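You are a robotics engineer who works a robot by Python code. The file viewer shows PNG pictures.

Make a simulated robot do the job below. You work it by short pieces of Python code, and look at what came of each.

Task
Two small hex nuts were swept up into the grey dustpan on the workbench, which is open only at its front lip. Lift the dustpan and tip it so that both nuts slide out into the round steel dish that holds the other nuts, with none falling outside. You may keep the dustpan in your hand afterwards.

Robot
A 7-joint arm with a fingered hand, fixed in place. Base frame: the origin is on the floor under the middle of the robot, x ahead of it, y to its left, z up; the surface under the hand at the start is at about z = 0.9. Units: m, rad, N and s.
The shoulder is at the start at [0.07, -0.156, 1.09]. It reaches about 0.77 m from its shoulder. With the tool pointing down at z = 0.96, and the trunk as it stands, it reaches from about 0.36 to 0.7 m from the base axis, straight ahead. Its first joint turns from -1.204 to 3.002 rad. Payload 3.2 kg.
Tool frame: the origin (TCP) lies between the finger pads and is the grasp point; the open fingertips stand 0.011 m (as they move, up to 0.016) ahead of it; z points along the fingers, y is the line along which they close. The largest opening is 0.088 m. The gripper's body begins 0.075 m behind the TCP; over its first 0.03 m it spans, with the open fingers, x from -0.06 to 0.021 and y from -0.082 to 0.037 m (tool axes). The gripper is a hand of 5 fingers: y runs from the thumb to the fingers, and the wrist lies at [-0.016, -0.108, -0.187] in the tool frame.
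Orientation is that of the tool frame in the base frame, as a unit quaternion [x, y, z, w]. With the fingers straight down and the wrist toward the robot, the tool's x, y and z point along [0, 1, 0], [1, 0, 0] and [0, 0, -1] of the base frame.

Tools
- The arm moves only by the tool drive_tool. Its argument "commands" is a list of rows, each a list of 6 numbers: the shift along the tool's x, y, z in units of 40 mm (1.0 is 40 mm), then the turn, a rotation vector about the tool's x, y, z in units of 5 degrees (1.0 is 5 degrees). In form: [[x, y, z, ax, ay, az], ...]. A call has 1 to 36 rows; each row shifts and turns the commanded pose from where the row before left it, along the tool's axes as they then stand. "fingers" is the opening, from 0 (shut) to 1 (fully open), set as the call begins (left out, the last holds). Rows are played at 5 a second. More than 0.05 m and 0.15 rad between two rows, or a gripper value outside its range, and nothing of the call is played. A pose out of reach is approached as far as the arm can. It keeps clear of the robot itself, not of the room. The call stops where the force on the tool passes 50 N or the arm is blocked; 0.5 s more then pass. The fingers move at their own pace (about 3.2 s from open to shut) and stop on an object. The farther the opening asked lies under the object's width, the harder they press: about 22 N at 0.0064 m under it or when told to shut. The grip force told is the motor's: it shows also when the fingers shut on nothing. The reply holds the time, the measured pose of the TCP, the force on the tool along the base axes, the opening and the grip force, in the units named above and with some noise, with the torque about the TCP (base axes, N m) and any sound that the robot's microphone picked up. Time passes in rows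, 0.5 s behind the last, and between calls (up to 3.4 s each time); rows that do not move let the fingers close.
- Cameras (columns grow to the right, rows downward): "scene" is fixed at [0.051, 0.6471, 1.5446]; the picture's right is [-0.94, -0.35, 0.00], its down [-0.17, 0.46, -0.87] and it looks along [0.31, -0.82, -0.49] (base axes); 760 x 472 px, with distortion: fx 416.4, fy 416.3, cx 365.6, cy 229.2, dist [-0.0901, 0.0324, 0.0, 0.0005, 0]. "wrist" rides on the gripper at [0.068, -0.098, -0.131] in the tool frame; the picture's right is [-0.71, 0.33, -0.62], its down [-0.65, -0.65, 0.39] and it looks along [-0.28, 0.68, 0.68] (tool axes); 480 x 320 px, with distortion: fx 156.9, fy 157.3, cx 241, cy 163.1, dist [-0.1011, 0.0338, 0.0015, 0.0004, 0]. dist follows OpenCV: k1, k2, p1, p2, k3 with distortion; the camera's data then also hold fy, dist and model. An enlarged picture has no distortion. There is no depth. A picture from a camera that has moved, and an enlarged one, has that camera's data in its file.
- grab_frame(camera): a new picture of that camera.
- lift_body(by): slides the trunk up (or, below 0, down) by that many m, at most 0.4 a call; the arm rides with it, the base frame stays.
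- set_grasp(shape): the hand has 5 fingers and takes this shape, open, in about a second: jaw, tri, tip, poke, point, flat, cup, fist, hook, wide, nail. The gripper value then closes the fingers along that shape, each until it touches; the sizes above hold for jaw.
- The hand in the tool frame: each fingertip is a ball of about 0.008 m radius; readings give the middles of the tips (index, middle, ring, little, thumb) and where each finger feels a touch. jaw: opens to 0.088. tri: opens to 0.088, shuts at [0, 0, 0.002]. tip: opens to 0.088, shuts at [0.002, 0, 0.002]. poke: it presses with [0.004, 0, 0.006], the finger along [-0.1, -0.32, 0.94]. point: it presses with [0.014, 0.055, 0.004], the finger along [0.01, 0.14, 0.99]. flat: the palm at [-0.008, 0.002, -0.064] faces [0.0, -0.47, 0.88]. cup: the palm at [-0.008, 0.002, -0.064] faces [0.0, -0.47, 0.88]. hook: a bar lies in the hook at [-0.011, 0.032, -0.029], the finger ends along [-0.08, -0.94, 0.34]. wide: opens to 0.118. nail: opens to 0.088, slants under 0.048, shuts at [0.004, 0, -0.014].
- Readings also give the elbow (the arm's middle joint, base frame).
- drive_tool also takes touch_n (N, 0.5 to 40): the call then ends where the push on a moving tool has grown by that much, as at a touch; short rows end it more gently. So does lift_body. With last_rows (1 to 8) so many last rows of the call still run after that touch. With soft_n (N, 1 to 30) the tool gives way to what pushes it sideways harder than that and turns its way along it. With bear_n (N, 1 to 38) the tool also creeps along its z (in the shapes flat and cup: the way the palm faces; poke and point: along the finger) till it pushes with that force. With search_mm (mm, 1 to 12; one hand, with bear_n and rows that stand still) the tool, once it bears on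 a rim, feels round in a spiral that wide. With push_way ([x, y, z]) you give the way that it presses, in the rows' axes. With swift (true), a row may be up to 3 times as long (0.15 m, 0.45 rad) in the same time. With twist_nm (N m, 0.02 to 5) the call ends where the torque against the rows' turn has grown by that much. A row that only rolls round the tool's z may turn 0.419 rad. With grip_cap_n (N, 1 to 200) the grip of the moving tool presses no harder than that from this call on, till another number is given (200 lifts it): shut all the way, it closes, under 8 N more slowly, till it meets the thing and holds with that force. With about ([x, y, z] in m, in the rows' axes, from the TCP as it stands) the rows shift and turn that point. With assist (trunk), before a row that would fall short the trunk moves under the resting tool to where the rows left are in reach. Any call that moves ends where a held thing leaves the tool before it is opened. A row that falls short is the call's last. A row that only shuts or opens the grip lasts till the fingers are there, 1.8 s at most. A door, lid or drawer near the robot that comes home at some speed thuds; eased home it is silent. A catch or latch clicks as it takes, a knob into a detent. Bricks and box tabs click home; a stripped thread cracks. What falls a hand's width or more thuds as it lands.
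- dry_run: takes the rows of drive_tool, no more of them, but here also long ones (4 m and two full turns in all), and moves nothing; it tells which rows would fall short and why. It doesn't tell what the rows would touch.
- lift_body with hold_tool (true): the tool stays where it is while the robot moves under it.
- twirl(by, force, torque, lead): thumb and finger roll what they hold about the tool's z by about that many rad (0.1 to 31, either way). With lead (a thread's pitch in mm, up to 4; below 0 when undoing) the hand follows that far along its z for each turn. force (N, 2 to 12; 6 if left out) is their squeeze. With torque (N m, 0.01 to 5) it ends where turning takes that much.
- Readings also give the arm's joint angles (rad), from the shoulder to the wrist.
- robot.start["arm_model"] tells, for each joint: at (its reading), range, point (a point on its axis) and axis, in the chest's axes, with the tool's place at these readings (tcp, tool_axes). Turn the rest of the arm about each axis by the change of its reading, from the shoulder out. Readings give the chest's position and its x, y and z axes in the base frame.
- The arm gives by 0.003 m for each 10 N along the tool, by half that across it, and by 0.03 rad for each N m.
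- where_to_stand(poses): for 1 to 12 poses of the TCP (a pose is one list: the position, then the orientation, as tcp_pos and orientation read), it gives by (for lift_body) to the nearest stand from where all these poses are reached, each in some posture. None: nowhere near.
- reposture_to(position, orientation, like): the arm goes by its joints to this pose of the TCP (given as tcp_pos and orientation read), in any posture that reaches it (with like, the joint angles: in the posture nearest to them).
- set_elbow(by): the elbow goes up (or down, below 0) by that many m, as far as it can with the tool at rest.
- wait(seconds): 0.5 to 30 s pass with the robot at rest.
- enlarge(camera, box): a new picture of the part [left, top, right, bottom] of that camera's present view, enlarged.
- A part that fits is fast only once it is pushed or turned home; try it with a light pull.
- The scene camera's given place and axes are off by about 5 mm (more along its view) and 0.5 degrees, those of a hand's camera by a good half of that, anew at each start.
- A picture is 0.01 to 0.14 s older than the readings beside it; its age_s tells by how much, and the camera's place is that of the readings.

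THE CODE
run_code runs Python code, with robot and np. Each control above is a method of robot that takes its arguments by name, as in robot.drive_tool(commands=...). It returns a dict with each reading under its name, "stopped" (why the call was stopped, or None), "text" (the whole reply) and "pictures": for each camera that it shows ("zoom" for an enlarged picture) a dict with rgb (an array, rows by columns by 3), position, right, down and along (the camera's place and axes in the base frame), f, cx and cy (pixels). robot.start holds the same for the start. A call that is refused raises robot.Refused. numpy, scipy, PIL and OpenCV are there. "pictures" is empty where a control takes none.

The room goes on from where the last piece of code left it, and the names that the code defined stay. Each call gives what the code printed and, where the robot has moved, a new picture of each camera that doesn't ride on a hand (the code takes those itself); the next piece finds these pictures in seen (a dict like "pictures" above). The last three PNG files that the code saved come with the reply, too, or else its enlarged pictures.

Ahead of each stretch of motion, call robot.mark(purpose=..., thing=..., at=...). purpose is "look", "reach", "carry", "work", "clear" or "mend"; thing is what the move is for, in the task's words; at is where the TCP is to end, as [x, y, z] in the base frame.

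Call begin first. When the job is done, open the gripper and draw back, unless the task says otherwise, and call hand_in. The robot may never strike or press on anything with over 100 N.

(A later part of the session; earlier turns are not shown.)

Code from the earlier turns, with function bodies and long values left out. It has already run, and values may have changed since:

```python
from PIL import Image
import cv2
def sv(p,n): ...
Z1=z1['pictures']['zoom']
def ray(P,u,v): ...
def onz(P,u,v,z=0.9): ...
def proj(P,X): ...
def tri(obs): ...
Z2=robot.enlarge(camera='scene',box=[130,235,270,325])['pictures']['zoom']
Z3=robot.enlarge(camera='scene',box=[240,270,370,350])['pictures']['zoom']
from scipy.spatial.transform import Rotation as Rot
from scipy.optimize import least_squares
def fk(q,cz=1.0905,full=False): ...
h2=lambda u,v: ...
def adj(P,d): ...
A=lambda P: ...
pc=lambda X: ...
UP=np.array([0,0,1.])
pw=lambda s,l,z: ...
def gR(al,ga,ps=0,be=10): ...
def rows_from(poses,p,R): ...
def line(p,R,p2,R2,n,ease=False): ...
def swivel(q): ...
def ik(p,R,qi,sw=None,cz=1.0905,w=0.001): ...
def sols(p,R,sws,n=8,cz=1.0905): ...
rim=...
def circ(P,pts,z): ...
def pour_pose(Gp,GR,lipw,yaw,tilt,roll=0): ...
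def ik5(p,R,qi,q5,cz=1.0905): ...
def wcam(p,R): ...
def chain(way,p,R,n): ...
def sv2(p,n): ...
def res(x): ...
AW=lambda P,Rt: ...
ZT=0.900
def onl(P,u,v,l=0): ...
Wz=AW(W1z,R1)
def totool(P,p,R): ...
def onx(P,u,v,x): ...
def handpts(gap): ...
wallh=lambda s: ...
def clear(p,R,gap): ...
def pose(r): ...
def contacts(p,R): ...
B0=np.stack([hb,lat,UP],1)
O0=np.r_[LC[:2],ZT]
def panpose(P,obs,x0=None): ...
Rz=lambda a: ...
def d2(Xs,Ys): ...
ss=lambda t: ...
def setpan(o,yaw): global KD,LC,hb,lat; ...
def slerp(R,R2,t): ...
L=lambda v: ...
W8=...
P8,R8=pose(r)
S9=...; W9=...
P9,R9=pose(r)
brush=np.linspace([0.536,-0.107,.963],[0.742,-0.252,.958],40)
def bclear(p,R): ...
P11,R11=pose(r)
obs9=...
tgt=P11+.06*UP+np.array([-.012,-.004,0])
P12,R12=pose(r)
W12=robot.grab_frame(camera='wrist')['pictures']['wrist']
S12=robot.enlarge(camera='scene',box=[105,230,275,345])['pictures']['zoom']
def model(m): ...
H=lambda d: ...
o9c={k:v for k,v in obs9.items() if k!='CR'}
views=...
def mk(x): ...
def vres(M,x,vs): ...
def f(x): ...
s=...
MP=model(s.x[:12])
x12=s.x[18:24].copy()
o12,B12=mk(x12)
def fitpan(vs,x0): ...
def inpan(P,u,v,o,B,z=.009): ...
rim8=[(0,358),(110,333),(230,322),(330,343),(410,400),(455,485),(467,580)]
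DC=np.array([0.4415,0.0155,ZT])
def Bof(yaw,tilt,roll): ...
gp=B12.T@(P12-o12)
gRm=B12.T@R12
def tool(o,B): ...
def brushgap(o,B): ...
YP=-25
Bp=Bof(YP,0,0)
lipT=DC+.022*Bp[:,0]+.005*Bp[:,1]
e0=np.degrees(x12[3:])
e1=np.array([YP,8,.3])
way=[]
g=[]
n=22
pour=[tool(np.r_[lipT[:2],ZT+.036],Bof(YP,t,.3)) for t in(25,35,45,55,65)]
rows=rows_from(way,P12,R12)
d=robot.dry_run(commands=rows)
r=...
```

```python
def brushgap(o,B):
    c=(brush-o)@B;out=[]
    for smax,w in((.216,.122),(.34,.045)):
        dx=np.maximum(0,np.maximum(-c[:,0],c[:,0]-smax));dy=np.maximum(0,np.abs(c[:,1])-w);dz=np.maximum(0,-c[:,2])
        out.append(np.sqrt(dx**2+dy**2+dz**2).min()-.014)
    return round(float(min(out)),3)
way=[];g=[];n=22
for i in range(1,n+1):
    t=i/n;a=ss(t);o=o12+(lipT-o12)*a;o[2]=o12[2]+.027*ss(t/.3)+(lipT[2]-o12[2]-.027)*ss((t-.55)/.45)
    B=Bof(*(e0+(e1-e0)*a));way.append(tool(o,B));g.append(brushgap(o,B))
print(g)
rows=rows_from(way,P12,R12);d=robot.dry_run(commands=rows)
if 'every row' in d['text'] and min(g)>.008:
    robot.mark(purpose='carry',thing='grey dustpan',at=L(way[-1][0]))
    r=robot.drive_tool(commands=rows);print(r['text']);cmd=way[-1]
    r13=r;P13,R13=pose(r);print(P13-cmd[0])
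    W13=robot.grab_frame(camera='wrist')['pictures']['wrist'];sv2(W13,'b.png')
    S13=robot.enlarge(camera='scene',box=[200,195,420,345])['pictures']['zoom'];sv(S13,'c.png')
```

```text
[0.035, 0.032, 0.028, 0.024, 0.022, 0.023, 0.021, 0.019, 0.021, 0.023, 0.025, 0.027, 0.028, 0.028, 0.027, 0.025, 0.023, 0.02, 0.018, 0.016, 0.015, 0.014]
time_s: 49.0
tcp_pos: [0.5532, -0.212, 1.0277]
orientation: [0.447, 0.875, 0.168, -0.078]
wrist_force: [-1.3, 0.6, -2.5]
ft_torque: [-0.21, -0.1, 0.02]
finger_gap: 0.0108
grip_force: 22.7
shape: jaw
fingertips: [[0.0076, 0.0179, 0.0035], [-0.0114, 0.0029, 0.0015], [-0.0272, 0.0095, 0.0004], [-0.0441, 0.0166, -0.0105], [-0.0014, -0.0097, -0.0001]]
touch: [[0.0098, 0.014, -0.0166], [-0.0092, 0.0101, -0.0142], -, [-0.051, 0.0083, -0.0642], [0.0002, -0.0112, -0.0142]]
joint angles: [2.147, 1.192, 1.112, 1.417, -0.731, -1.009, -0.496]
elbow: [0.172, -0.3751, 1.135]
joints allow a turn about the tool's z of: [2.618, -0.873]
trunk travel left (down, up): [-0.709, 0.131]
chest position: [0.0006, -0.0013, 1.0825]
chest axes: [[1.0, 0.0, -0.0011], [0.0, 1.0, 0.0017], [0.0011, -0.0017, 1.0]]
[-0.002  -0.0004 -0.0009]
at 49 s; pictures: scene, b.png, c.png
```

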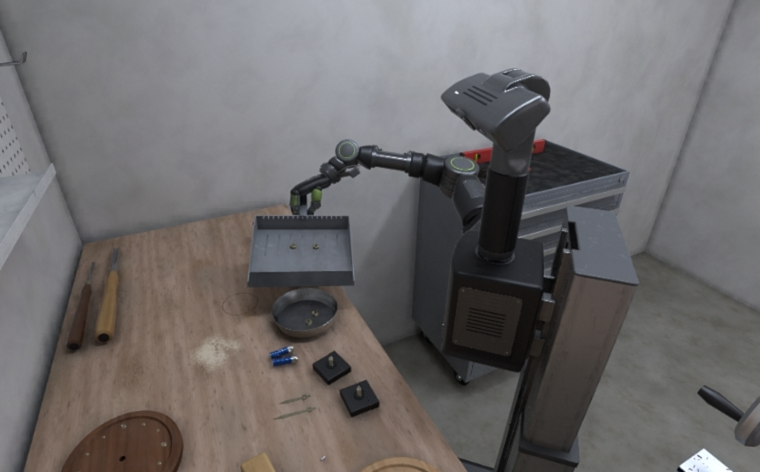

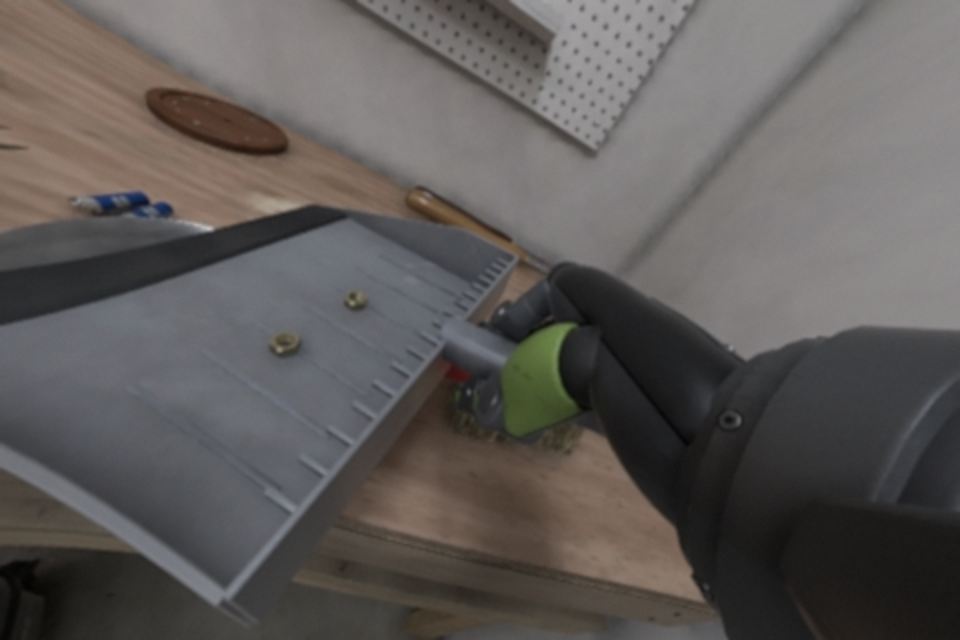

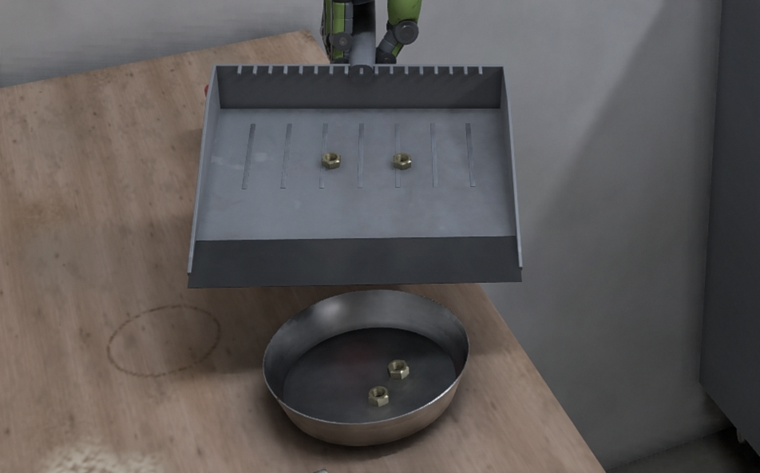

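```python
x0=np.r_[lipT-O0,np.radians(e1)]
v13=[(A(S13),dict(LL=(187.5,288),LR=(522,281),TL=(214.5,65),TR=(503.5,66),BL=(220,108),BR=(500,108),CL=(196,240),CR=(516,235.5),r0a=(252.5,124),r0b=(244.5,189),r3a=(361,124),r3b=(359.5,188),r6a=(468.5,123),r6b=(473.5,187))),(AW(W13,R13),H(dict(LL=(313,204),TL=(519,256),TR=(220,603))))]
o13,B13,x13=fitpan(v13,x0);fitpan(v13[:1],x0);print(lipT)
print(B13.T@(P13-o13),gp,np.degrees(Rot.from_matrix(gRm@(B13.T@R13).T).as_rotvec()))
for sc_,wc_ in(((331,160),(356,300)),((402,161),(285,344))):
    X,e=tri([(A(S13),*sc_),(AW(W13,R13),*h2(*wc_))]);print(B13.T@(X-o13),Bp.T@(X-DC),e)
sv(robot.enlarge(camera='scene',box=[240,175,365,295])['pictures']['zoom'],'a.png')
sv2(robot.enlarge(camera='wrist',box=[200,135,320,225])['pictures']['zoom'],'b.png')
```

```text
lip [ 0.4542 -0.002   0.975 ] yaw,tilt,roll [-24.1   7.3   4.2] res 2.4
lip [ 0.4543 -0.0021  0.975 ] yaw,tilt,roll [-23.9   7.2   4.2] res 1.5
[ 0.4555 -0.0022  0.973 ]
[ 0.2369 -0.003   0.0232] [0.2374 0.0001 0.0227] [4.1401 0.4279 0.8102]
[0.1367 0.0237 0.0072] [0.1553 0.0293 0.1011] [array([0.1, 0. ]), array([ 0.1, -0.1])]
[ 0.1352 -0.0335  0.0068] [ 0.1553 -0.0277  0.0964] [array([0.5, 0.2]), array([ 0.3, -0.2])]
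at 49 s; pictures: a.png, b.png
```

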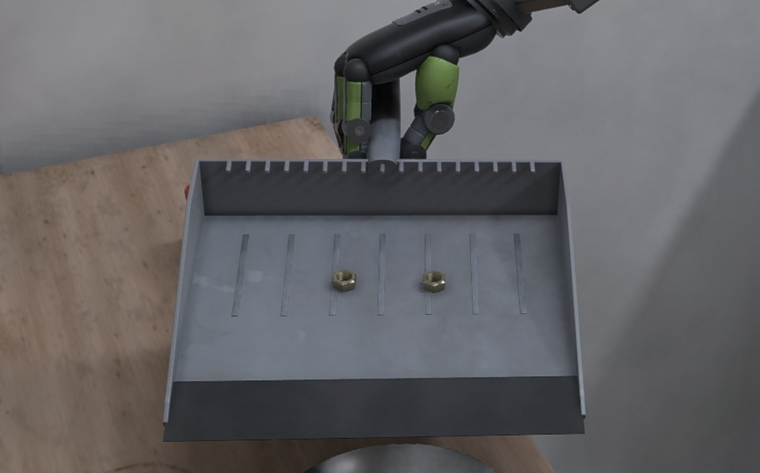

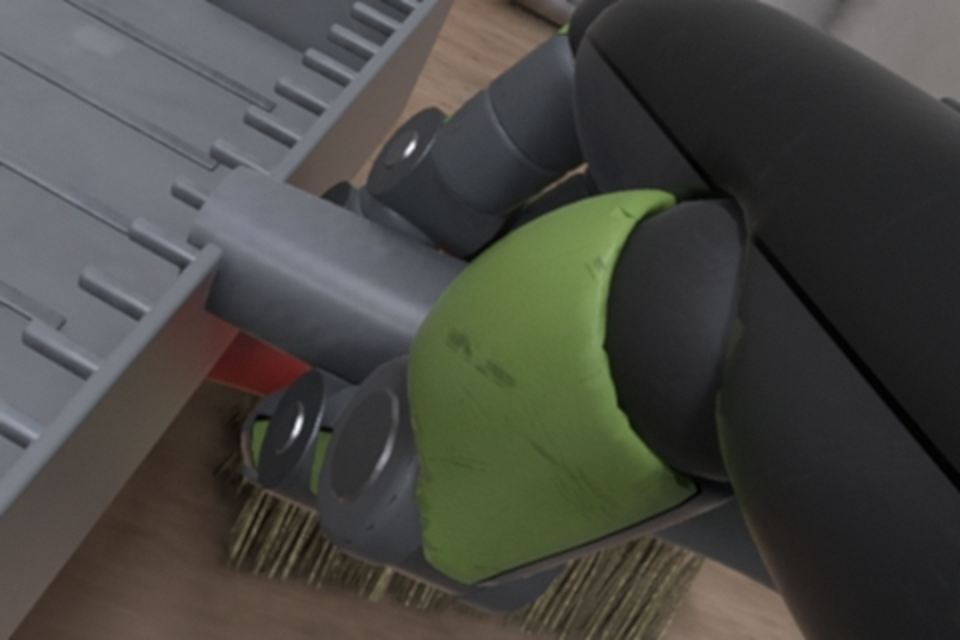

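```python
gp=B13.T@(P13-o13);gRm=B13.T@R13
YP=-24;Bp=Bof(YP,0,0);lipT=DC+.021*Bp[:,0]+.006*Bp[:,1]
lipz=lambda t:ZT+max(.037,.091-.117*np.tan(np.radians(t)))
e0=np.degrees(x13[3:]);way=[];g=[];n=10;T=13
for i in range(1,n+1):
    t=i/n;a=ss(t);b=ss(t/.7);tl=e0[1]+(T-e0[1])*a
    o=o13+(np.r_[lipT[:2],lipz(T)]-o13)*a;B=Bof(e0[0]+(YP-e0[0])*a,tl,e0[2]+(0-e0[2])*b);way.append(tool(o,B));g.append(brushgap(o,B))
print(g)
robot.mark(purpose='work',thing='grey dustpan, nuts into the steel dish',at=L(way[-1][0]))
r=robot.drive_tool(commands=rows_from(way,P13,R13));print(r['text'])
r14=r;P14,R14=pose(r);print(P14-way[-1][0])
W14=robot.grab_frame(camera='wrist')['pictures']['wrist'];sv2(W14,'b.png')
S14=robot.enlarge(camera='scene',box=[200,195,420,345])['pictures']['zoom'];sv(S14,'c.png')
```

```text
[0.016, 0.016, 0.016, 0.016, 0.016, 0.016, 0.016, 0.016, 0.016, 0.016]
time_s: 51.1
tcp_pos: [0.5559, -0.204, 1.0415]
orientation: [0.46, 0.879, 0.114, -0.058]
wrist_force: [-0.5, -0.1, -2.1]
ft_torque: [-0.2, -0.1, 0.01]
finger_gap: 0.0125
grip_force: 21.7
shape: jaw
fingertips: [[0.0074, 0.0169, 0.002], [-0.0084, 0.0024, 0.0011], [-0.0272, 0.0095, 0.0004], [-0.0445, 0.0214, -0.0116], [-0.0004, -0.0098, -0.0004]]
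touch: [[0.008, 0.0168, -0.031], [-0.0048, 0.0111, -0.0148], -, [-0.0508, 0.0091, -0.064], [0.0014, -0.011, -0.0136]]
joint angles: [2.176, 1.141, 1.152, 1.435, -0.888, -1.058, -0.361]
elbow: [0.1809, -0.3694, 1.1468]
joints allow a turn about the tool's z of: [2.618, -0.873]
trunk travel left (down, up): [-0.709, 0.131]
chest position: [0.0004, -0.0012, 1.083]
chest axes: [[1.0, 0.0, -0.001], [0.0, 1.0, 0.0016], [0.001, -0.0016, 1.0]]
[ 0.0018 -0.      0.0016]
at 51 s; pictures: scene, b.png, c.png
```

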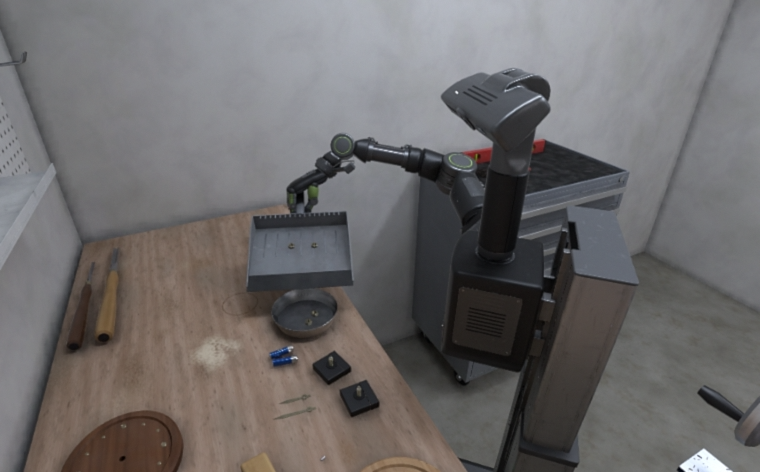

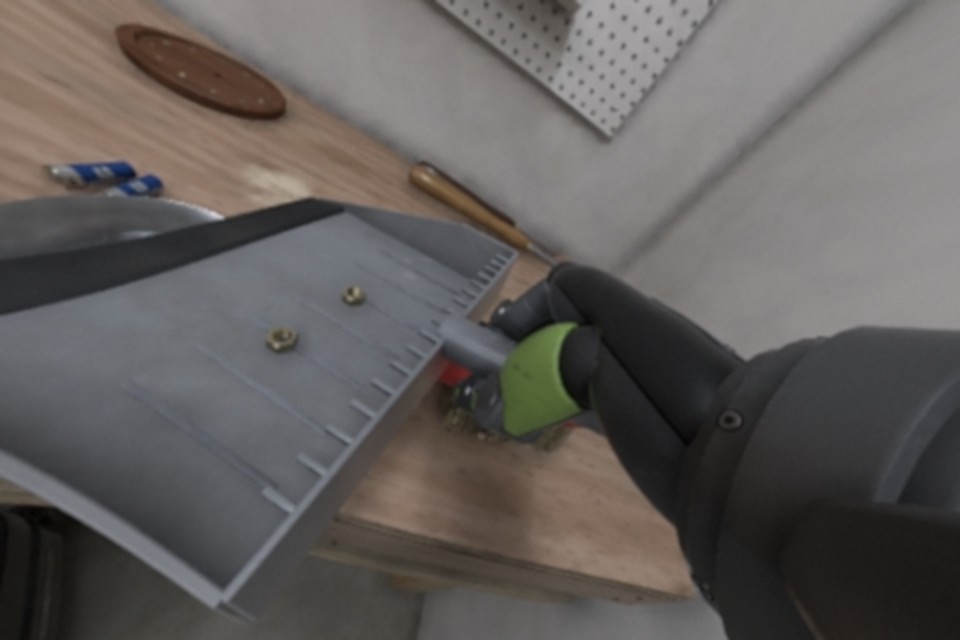

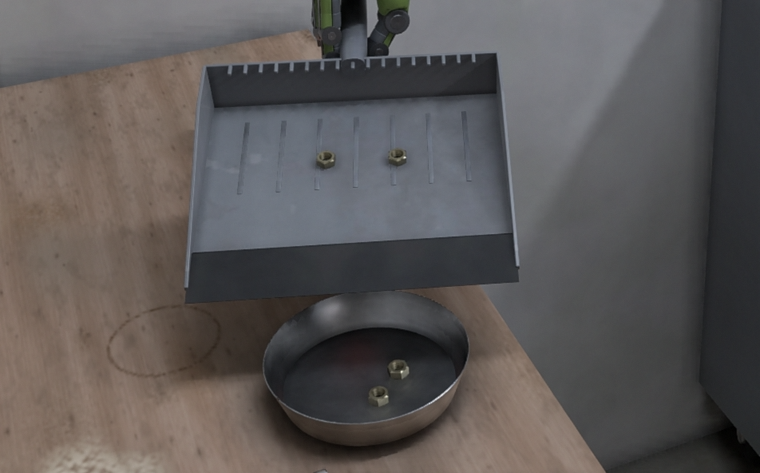

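```python
v14=[(A(S14),dict(LL=(185,303),LR=(519,281),TL=(204.5,65),TR=(498,52),BL=(214,108),BR=(496,93),CL=(191,253),CR=(513,233),r0a=(247.5,122),r0b=(239.5,194),r3a=(356.5,117),r3b=(355,187),r6a=(464,111),r6b=(469.5,181))),(AW(W14,R14),H(dict(LL=(311,197),TL=(519,251),TR=(216,605))))]
o14,B14,x14=fitpan(v14,x13);fitpan(v14[:1],x13);print(lipT,lipz(13))
print(B14.T@(P14-o14),gp,np.degrees(Rot.from_matrix(gRm@(B14.T@R14).T).as_rotvec()))
for sc_,wc_ in(((325.5,159),(353,295)),((398,157),(281,340))):
    X,e=tri([(A(S14),*sc_),(AW(W14,R14),*h2(*wc_))]);print(B14.T@(X-o14),Bp.T@(X-DC),e)
print('dish rim from wrist',[np.linalg.norm((onz(AW(W14,R14),*h2(u,v),ZT+.0285)-DC)[:2]).round(4) for u,v in[(0,204),(70,195),(150,198),(220,215)]])
```

```text
lip [0.4545 0.0035 0.9719] yaw,tilt,roll [-24.   11.6   0.8] res 2.7
lip [0.4549 0.0028 0.9715] yaw,tilt,roll [-23.9  11.5   0.7] res 1.1
[ 0.4562 -0.0006  0.9   ] 0.9639884216383091
[ 0.2402 -0.0015  0.0219] [ 0.2369 -0.003   0.0232] [0.4914 1.2294 0.3832]
[0.1365 0.0237 0.007 ] [0.1489 0.03   0.1065] [array([0.3, 0.1]), array([ 0.2, -0.1])]
[ 0.1351 -0.0339  0.0064] [ 0.1478 -0.0277  0.1048] [array([0.3, 0. ]), array([ 0.3, -0.1])]
dish rim from wrist [np.float64(0.0797), np.float64(0.081), np.float64(0.0802), np.float64(0.0791)]
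at 51 s; pictures: none, as the robot has not moved
```

```python
def tip(o0,B_,x_,P,R,T,n,lip,roll=0.1,yaw=None):
    global gp,gRm
    gp=B_.T@(P-o0);gRm=B_.T@R;e0=np.degrees(x_[3:]);way=[];g=[];yaw=YP if yaw is None else yaw
    v=np.minimum(1,np.minimum(np.arange(1,n+1),np.arange(n,0,-1))/3);prog=np.cumsum(v)/v.sum()
    for a in prog:
        b=ss(a/.35);tl=e0[1]+(T-e0[1])*a
        o=o0+(lip-o0)*b;o[2]=lipz(tl)+(o0[2]-lipz(e0[1]))*(1-b)
        B=Bof(e0[0]+(yaw-e0[0])*b,tl,e0[2]+(roll-e0[2])*b);way.append(tool(o,B));g.append(brushgap(o,B))
    print('brush',min(g));rows=rows_from(way,P,R);d=robot.dry_run(commands=rows);assert 'every row' in d['text'],d['text']
    robot.mark(purpose='work',thing='grey dustpan, nuts into the steel dish',at=L(way[-1][0]))
    r=robot.drive_tool(commands=rows);print(r['text']);print(pose(r)[0]-way[-1][0]);return r
lipT=DC+.023*Bp[:,0]+.0055*Bp[:,1]
r15=tip(o14,B14,x14,P14,R14,28,22,lipT);P15,R15=pose(r15)
W15=robot.grab_frame(camera='wrist')['pictures']['wrist'];sv2(W15,'b.png')
S15=robot.enlarge(camera='scene',box=[200,195,420,345])['pictures']['zoom'];sv(S15,'c.png')
```

```text
brush 0.016
time_s: 56.0
tcp_pos: [0.5436, -0.1829, 1.07]
orientation: [0.458, 0.887, 0.027, 0.055]
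wrist_force: [0.9, -0.1, -1.9]
ft_torque: [-0.24, -0.09, 0.01]
finger_gap: 0.0097
grip_force: 21.9
shape: jaw
fingertips: [[0.008, 0.018, 0.0031], [-0.0112, 0.001, 0.0013], [-0.0272, 0.0095, 0.0004], [-0.0445, 0.0139, -0.0109], [-0.001, -0.011, 0.0012]]
touch: [[0.0104, 0.0119, -0.0111], [-0.01, 0.0094, -0.0162], -, [-0.0481, 0.0077, -0.0501], [0.0015, -0.0107, -0.0129]]
joint angles: [2.365, 1.119, 1.1, 1.641, -1.189, -1.058, -0.169]
elbow: [0.1686, -0.367, 1.168]
joints allow a turn about the tool's z of: [2.793, -1.396]
trunk travel left (down, up): [-0.709, 0.131]
chest position: [0.0004, -0.0011, 1.083]
chest axes: [[1.0, 0.0, -0.001], [0.0, 1.0, 0.0015], [0.001, -0.0015, 1.0]]
[-0.0016  0.001   0.0009]
at 56 s; pictures: scene, b.png, c.png
```

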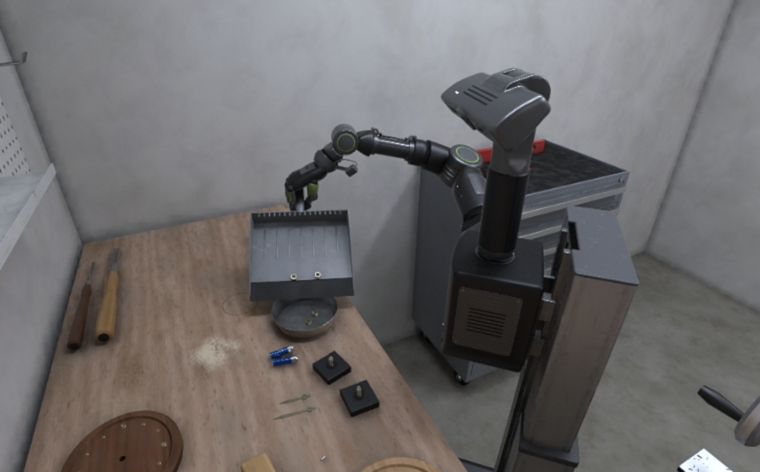

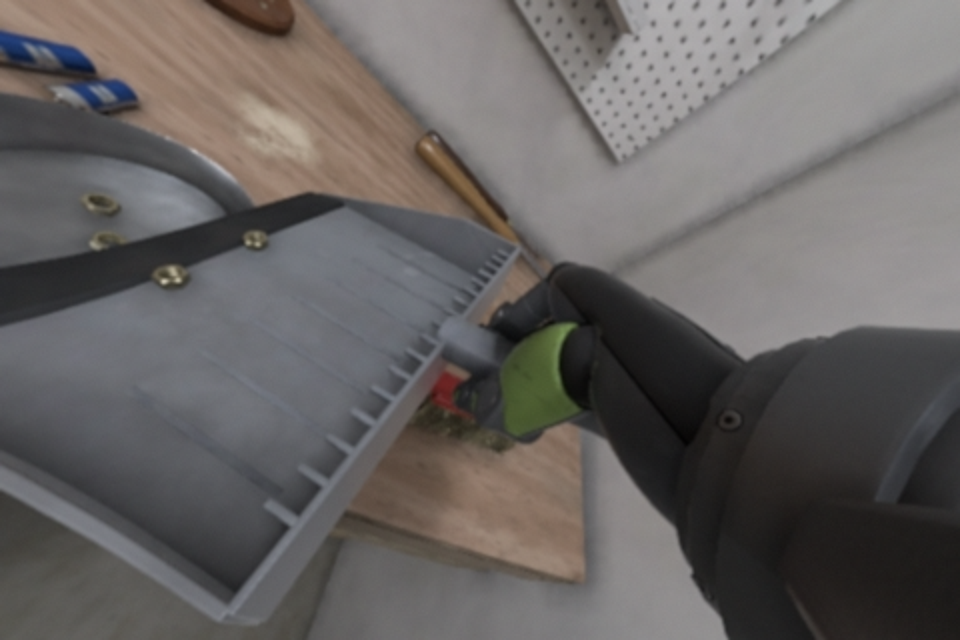

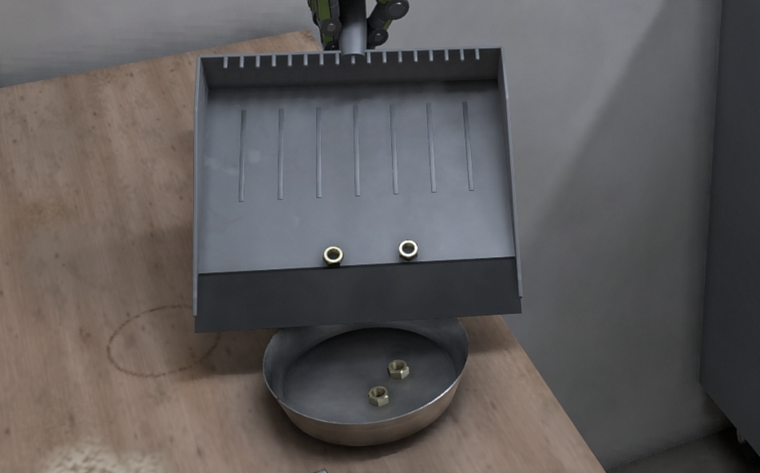

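```python
v15=[(A(S15),dict(LL=(195,333),LR=(522,313),TL=(197,55.5),TR=(503,46.5),BL=(208,87),BR=(498,80),CL=(198,274),CR=(515,257),r0a=(244,109),r0b=(241.5,201),r3a=(355.5,105),r3b=(358,196),r6a=(465,101),r6b=(471.5,190))),(AW(W15,R15),H(dict(LL=(307,191),TL=(521,246),TR=(222,623))))]
o15,B15,x15=fitpan(v15,x14);fitpan(v15[:1],x14);print(lipT,lipz(28))
print(B15.T@(P15-o15),gp,np.degrees(Rot.from_matrix(gRm@(B15.T@R15).T).as_rotvec()))
for sc_,wc_ in(((333.5,256),(255,240)),((408,250),(171,276)),((379,395),(102,204)),((399,368),(107,241))):
    X,e=tri([(A(S15),*sc_),(AW(W15,R15),*h2(*wc_))]);print(B15.T@(X-o15),Bp.T@(X-DC),e)
print('dish rim from wrist',[np.linalg.norm((onz(AW(W15,R15),*h2(u,v),ZT+.0285)-DC)[:2]).round(4) for u,v in[(0,93),(100,113),(190,148),(252,203)]])
sv(robot.enlarge(camera='scene',box=[255,260,355,340])['pictures']['zoom'],'a.png')
sv2(robot.enlarge(camera='wrist',box=[55,95,160,165])['pictures']['zoom'],'b.png')
```

```text
lip [ 0.4558 -0.0041  0.9381] yaw,tilt,roll [-23.5  28.2   3.2] res 1.8
lip [ 0.4561 -0.0042  0.9379] yaw,tilt,roll [-23.5  28.2   3. ] res 1.9
[ 0.4567 -0.0026  0.9   ] 0.937
[ 0.2379 -0.0016  0.0222] [ 0.2402 -0.0015  0.0219] [ 3.1701 -0.2827  0.561 ]
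[0.0515 0.0194 0.0096] [0.0641 0.0232 0.0718] [array([ 0.1, -0. ]), array([ 0.1, -0. ])]
[ 0.0535 -0.0369  0.0092] [ 0.068  -0.0329  0.0697] [array([ 0.3, -0. ]), array([ 0.2, -0.1])]
[-0.0554 -0.011  -0.0036] [-0.0228 -0.0072  0.0081] [array([-0.2, -0.1]), array([-0.1,  0. ])]
[-0.0314 -0.0267 -0.015 ] [ 0.0043 -0.022   0.0087] [array([ 0.3, -0. ]), array([ 0.3, -0.1])]
dish rim from wrist [np.float64(0.0784), np.float64(0.0809), np.float64(0.0797), np.float64(0.0741)]
at 56 s; pictures: a.png, b.png
```

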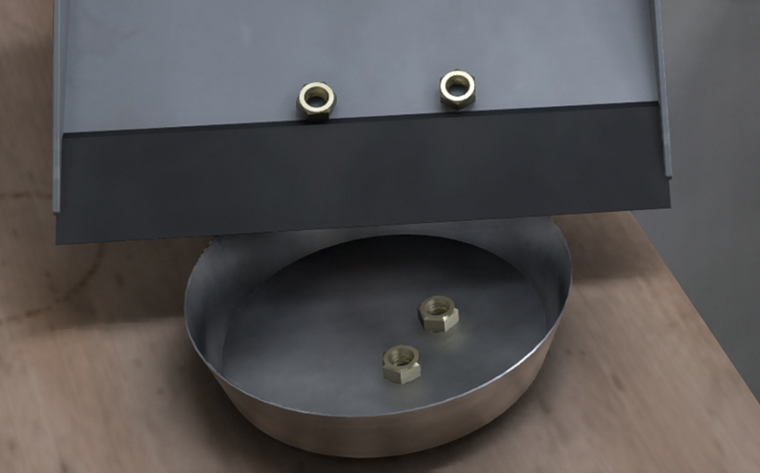

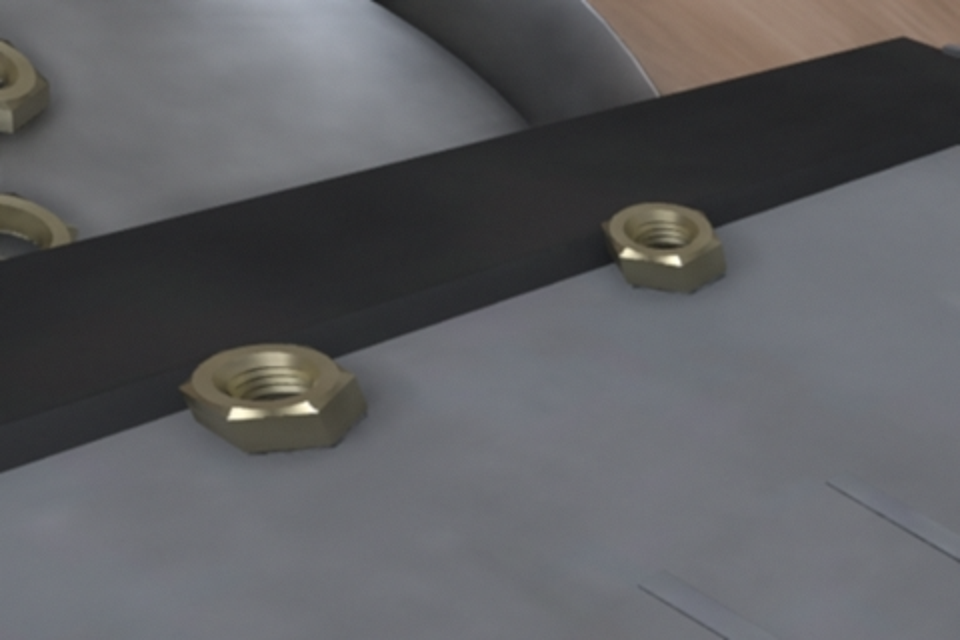

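```python
def tip(o0,B_,x_,P,R,T,n,lip,roll=0.1,creep=0.45):
    global gp,gRm
    gp=B_.T@(P-o0);gRm=B_.T@R;e0=np.degrees(x_[3:]);way=[];g=[]
    v=np.minimum(1,np.minimum(np.arange(1,n+1),np.arange(n,0,-1))/3);prog=np.cumsum(v)/v.sum()
    for i,a in enumerate(prog):
        b=ss((i+1)/7);tl=e0[1]+(T-e0[1])*a
        o=o0+(lip-o0)*b;o[2]=lipz(tl)+(o0[2]-lipz(e0[1]))*(1-b)
        B=Bof(e0[0]+(YP-e0[0])*b,tl,e0[2]+(roll-e0[2])*b);g.append(brushgap(o,B))
        p,Rt=tool(o,B);c=o+B@[.25,0,.044];M=Rot.from_rotvec(-B@[.996,0,.087]*np.radians(creep*.2*(i+1))).as_matrix()
        way.append((c+M@(p-c),M@Rt))
    print('brush',min(g));rows=rows_from(way,P,R);d=robot.dry_run(commands=rows);assert 'every row' in d['text'],d['text']
    robot.mark(purpose='work',thing='grey dustpan, nuts into the steel dish',at=L(way[-1][0]))
    r=robot.drive_tool(commands=rows);print(r['text']);print(pose(r)[0]-way[-1][0]);return r
lipT=DC+.032*Bp[:,0]+.0085*Bp[:,1]
r16=tip(o15,B15,x15,P15,R15,50,24,lipT);P16,R16=pose(r16)
W16=robot.grab_frame(camera='wrist')['pictures']['wrist'];sv2(W16,'b.png')
S16=robot.enlarge(camera='scene',box=[200,195,420,345])['pictures']['zoom'];sv(S16,'c.png')
```

```text
brush 0.026
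time_s: 61.7
tcp_pos: [0.5233, -0.1319, 1.1331]
orientation: [0.466, 0.857, -0.117, 0.186]
wrist_force: [-0.1, 0.3, -2.8]
ft_torque: [-0.15, -0.07, -0.01]
finger_gap: 0.0115
grip_force: 21.9
shape: jaw
fingertips: [[0.008, 0.018, 0.0031], [-0.0111, 0.0021, 0.0024], [-0.0272, 0.0095, 0.0004], [-0.0428, 0.0107, -0.0124], [-0.0005, -0.0088, 0.0]]
touch: [[0.0101, 0.0138, -0.0107], [-0.0096, 0.011, -0.0173], -, [-0.0468, 0.0055, -0.0405], [-0.0002, -0.0101, -0.0163]]
joint angles: [2.562, 0.846, 1.098, 1.731, -1.429, -1.248, 0.106]
elbow: [0.1829, -0.3229, 1.2303]
joints allow a turn about the tool's z of: [2.618, -1.571]
trunk travel left (down, up): [-0.709, 0.131]
chest position: [0.0012, -0.0017, 1.0821]
chest axes: [[1.0, 0.0, -0.0009], [0.0, 1.0, 0.0012], [0.0009, -0.0012, 1.0]]
[ 0.0015  0.0002 -0.0004]
at 62 s; pictures: scene, b.png, c.png
```

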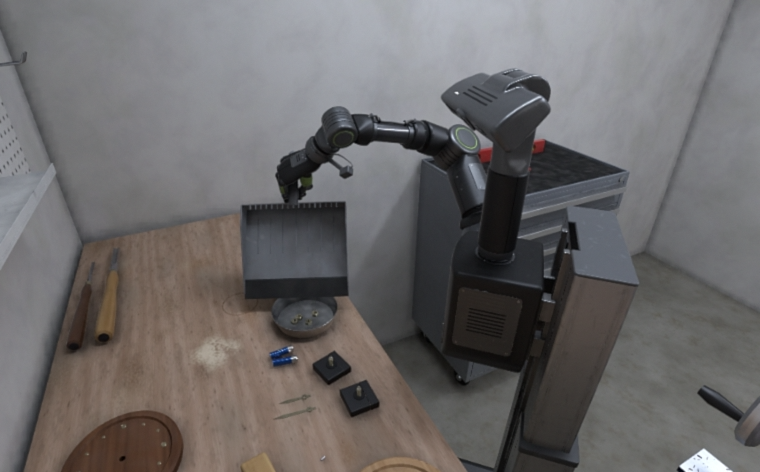

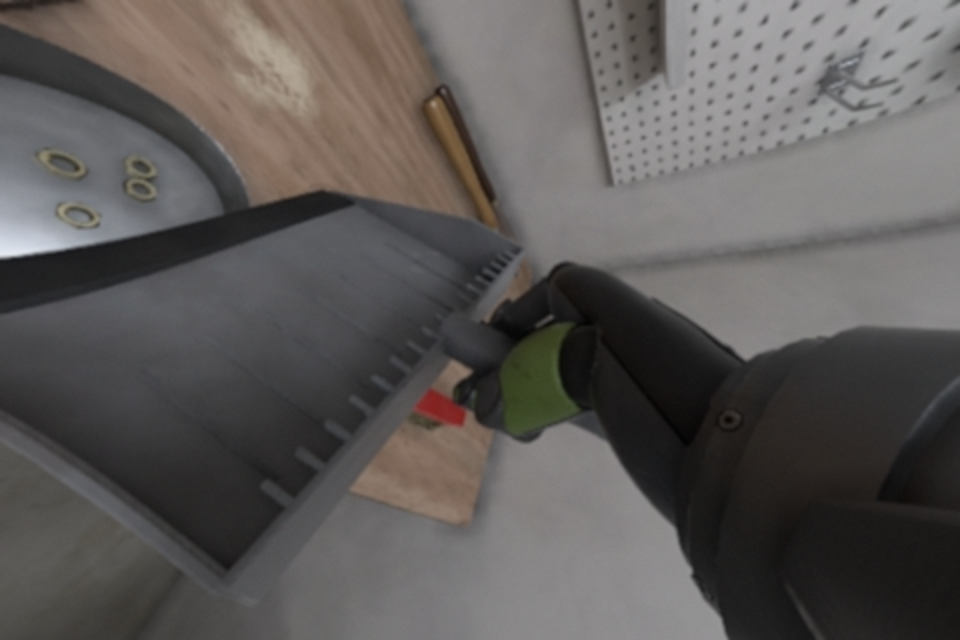

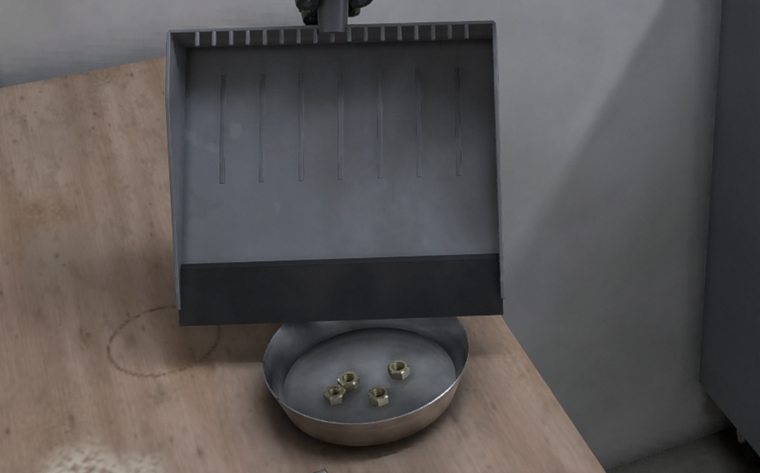

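```python
v16=[(A(S16),dict(LL=(179,326),LR=(503,314),TL=(167,31),TR=(495,20),CL=(181,264),CR=(499,254),r0a=(224,74),r0b=(222,183),r3b=(341,180),r6b=(459,176))),(AW(W16,R16),H(dict(LL=(322,190),TL=(527,248))))]
o16,B16,x16=fitpan(v16,x15);gp=B16.T@(P16-o16);gRm=B16.T@R16
Pf=np.array([0.575,-0.135,1.095]);Rf=Bof(-29,6,1)@gRm
way=line(P16,R16,Pf,Rf,14,True)
print([(p-R@gRm.T@gp)[2].round(3) for p,R in way],min(brushgap(p-R@gRm.T@gp,R@gRm.T) for p,R in way))
rows=rows_from(way,P16,R16);d=robot.dry_run(commands=rows);print(d['text'])
if 'every row' in d['text']:
    robot.mark(purpose='clear',thing='grey dustpan',at=L(Pf))
    r=robot.drive_tool(commands=rows);print(r['text'])
S17=robot.enlarge(camera='scene',box=[120,220,360,380])['pictures']['zoom'];sv(S17,'a.png')
sv(robot.enlarge(camera='scene',box=[240,270,370,350])['pictures']['zoom'],'c.png')
W17=robot.grab_frame(camera='wrist')['pictures']['wrist'];im=cv2.resize(W17['rgb'],(960,640),interpolation=cv2.INTER_CUBIC)
for u,v in proj(AW(W17,pose(r)[1]),brush[::6])*2+.5:cv2.circle(im,(int(u),int(v)),3,(0,255,0),1)
Image.fromarray(im).save('b.png')
```

```text
lip [ 0.4717 -0.0033  0.9367] yaw,tilt,roll [-27.4  49.8  -0.5] res 4.0
[np.float64(0.938), np.float64(0.941), np.float64(0.946), np.float64(0.952), np.float64(0.961), np.float64(0.972), np.float64(0.984), np.float64(0.996), np.float64(1.009), np.float64(1.022), np.float64(1.033), np.float64(1.042), np.float64(1.047), np.float64(1.049)] 0.062
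every row is in reach
fingertips at the last pose, as now bent (base frame): [[0.586, -0.119, 1.096], [0.582, -0.142, 1.09], [0.598, -0.153, 1.087], [0.607, -0.169, 1.094], [0.567, -0.139, 1.093]]
time_s: 64.8
tcp_pos: [0.5755, -0.135, 1.0938]
orientation: [0.486, 0.859, 0.129, -0.099]
wrist_force: [-0.8, -0.5, -2.8]
ft_torque: [-0.2, -0.1, 0.02]
finger_gap: 0.0113
grip_force: 21.9
shape: jaw
fingertips: [[0.008, 0.018, 0.0031], [-0.0101, 0.0021, 0.0021], [-0.0272, 0.0095, 0.0004], [-0.0428, 0.0107, -0.0124], [-0.0005, -0.0097, 0.0011]]
touch: [[0.0095, 0.0128, -0.0098], [-0.0073, 0.0112, -0.0159], -, [-0.0467, 0.0064, -0.0412], [0.0001, -0.0103, -0.0161]]
joint angles: [2.199, 0.918, 1.201, 1.311, -0.848, -1.08, -0.133]
elbow: [0.2139, -0.3383, 1.1746]
joints allow a turn about the tool's z of: [2.094, -0.873]
trunk travel left (down, up): [-0.709, 0.131]
chest position: [0.0016, -0.002, 1.0821]
chest axes: [[1.0, 0.0, -0.0013], [0.0, 1.0, 0.0015], [0.0013, -0.0015, 1.0]]
at 65 s; pictures: scene, a.png, c.png, b.png
```

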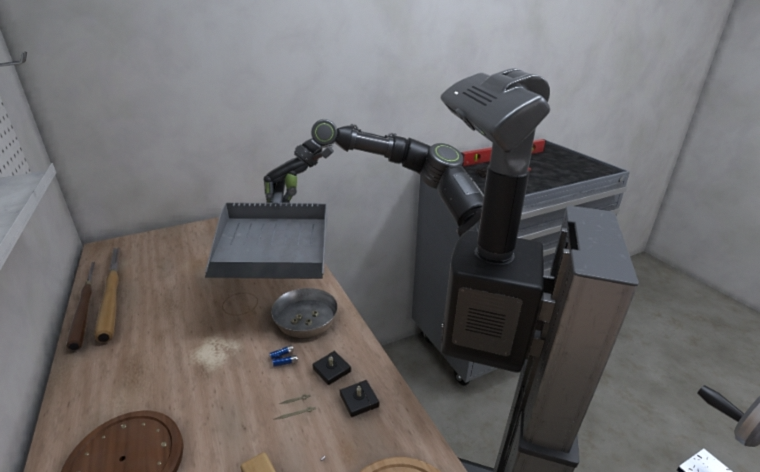

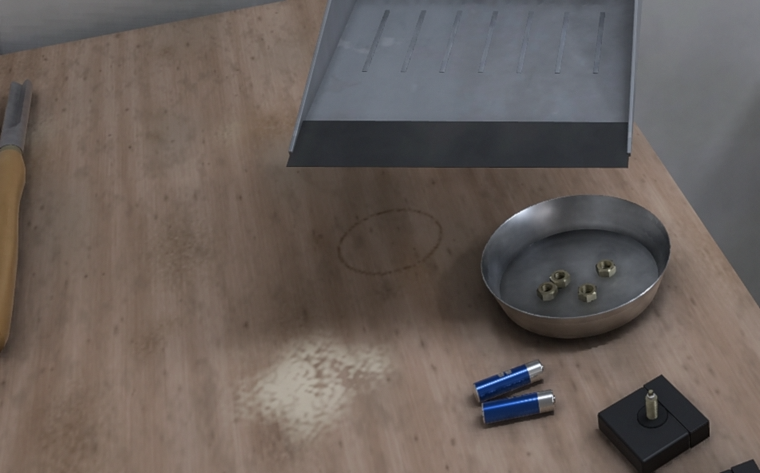

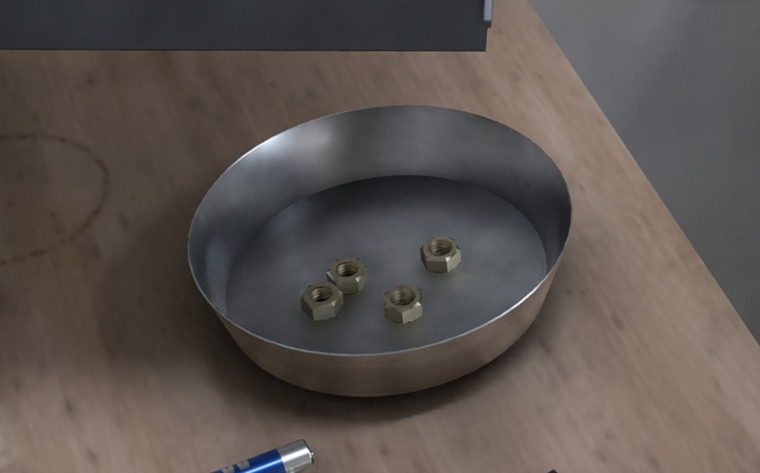

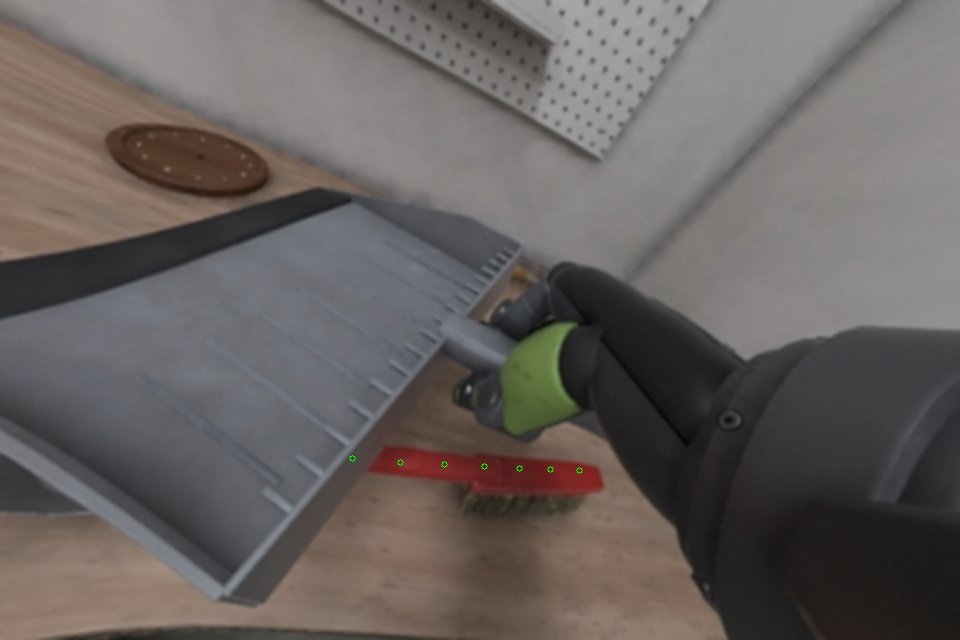

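Request:
hand_in()

```text
Handed in.
```

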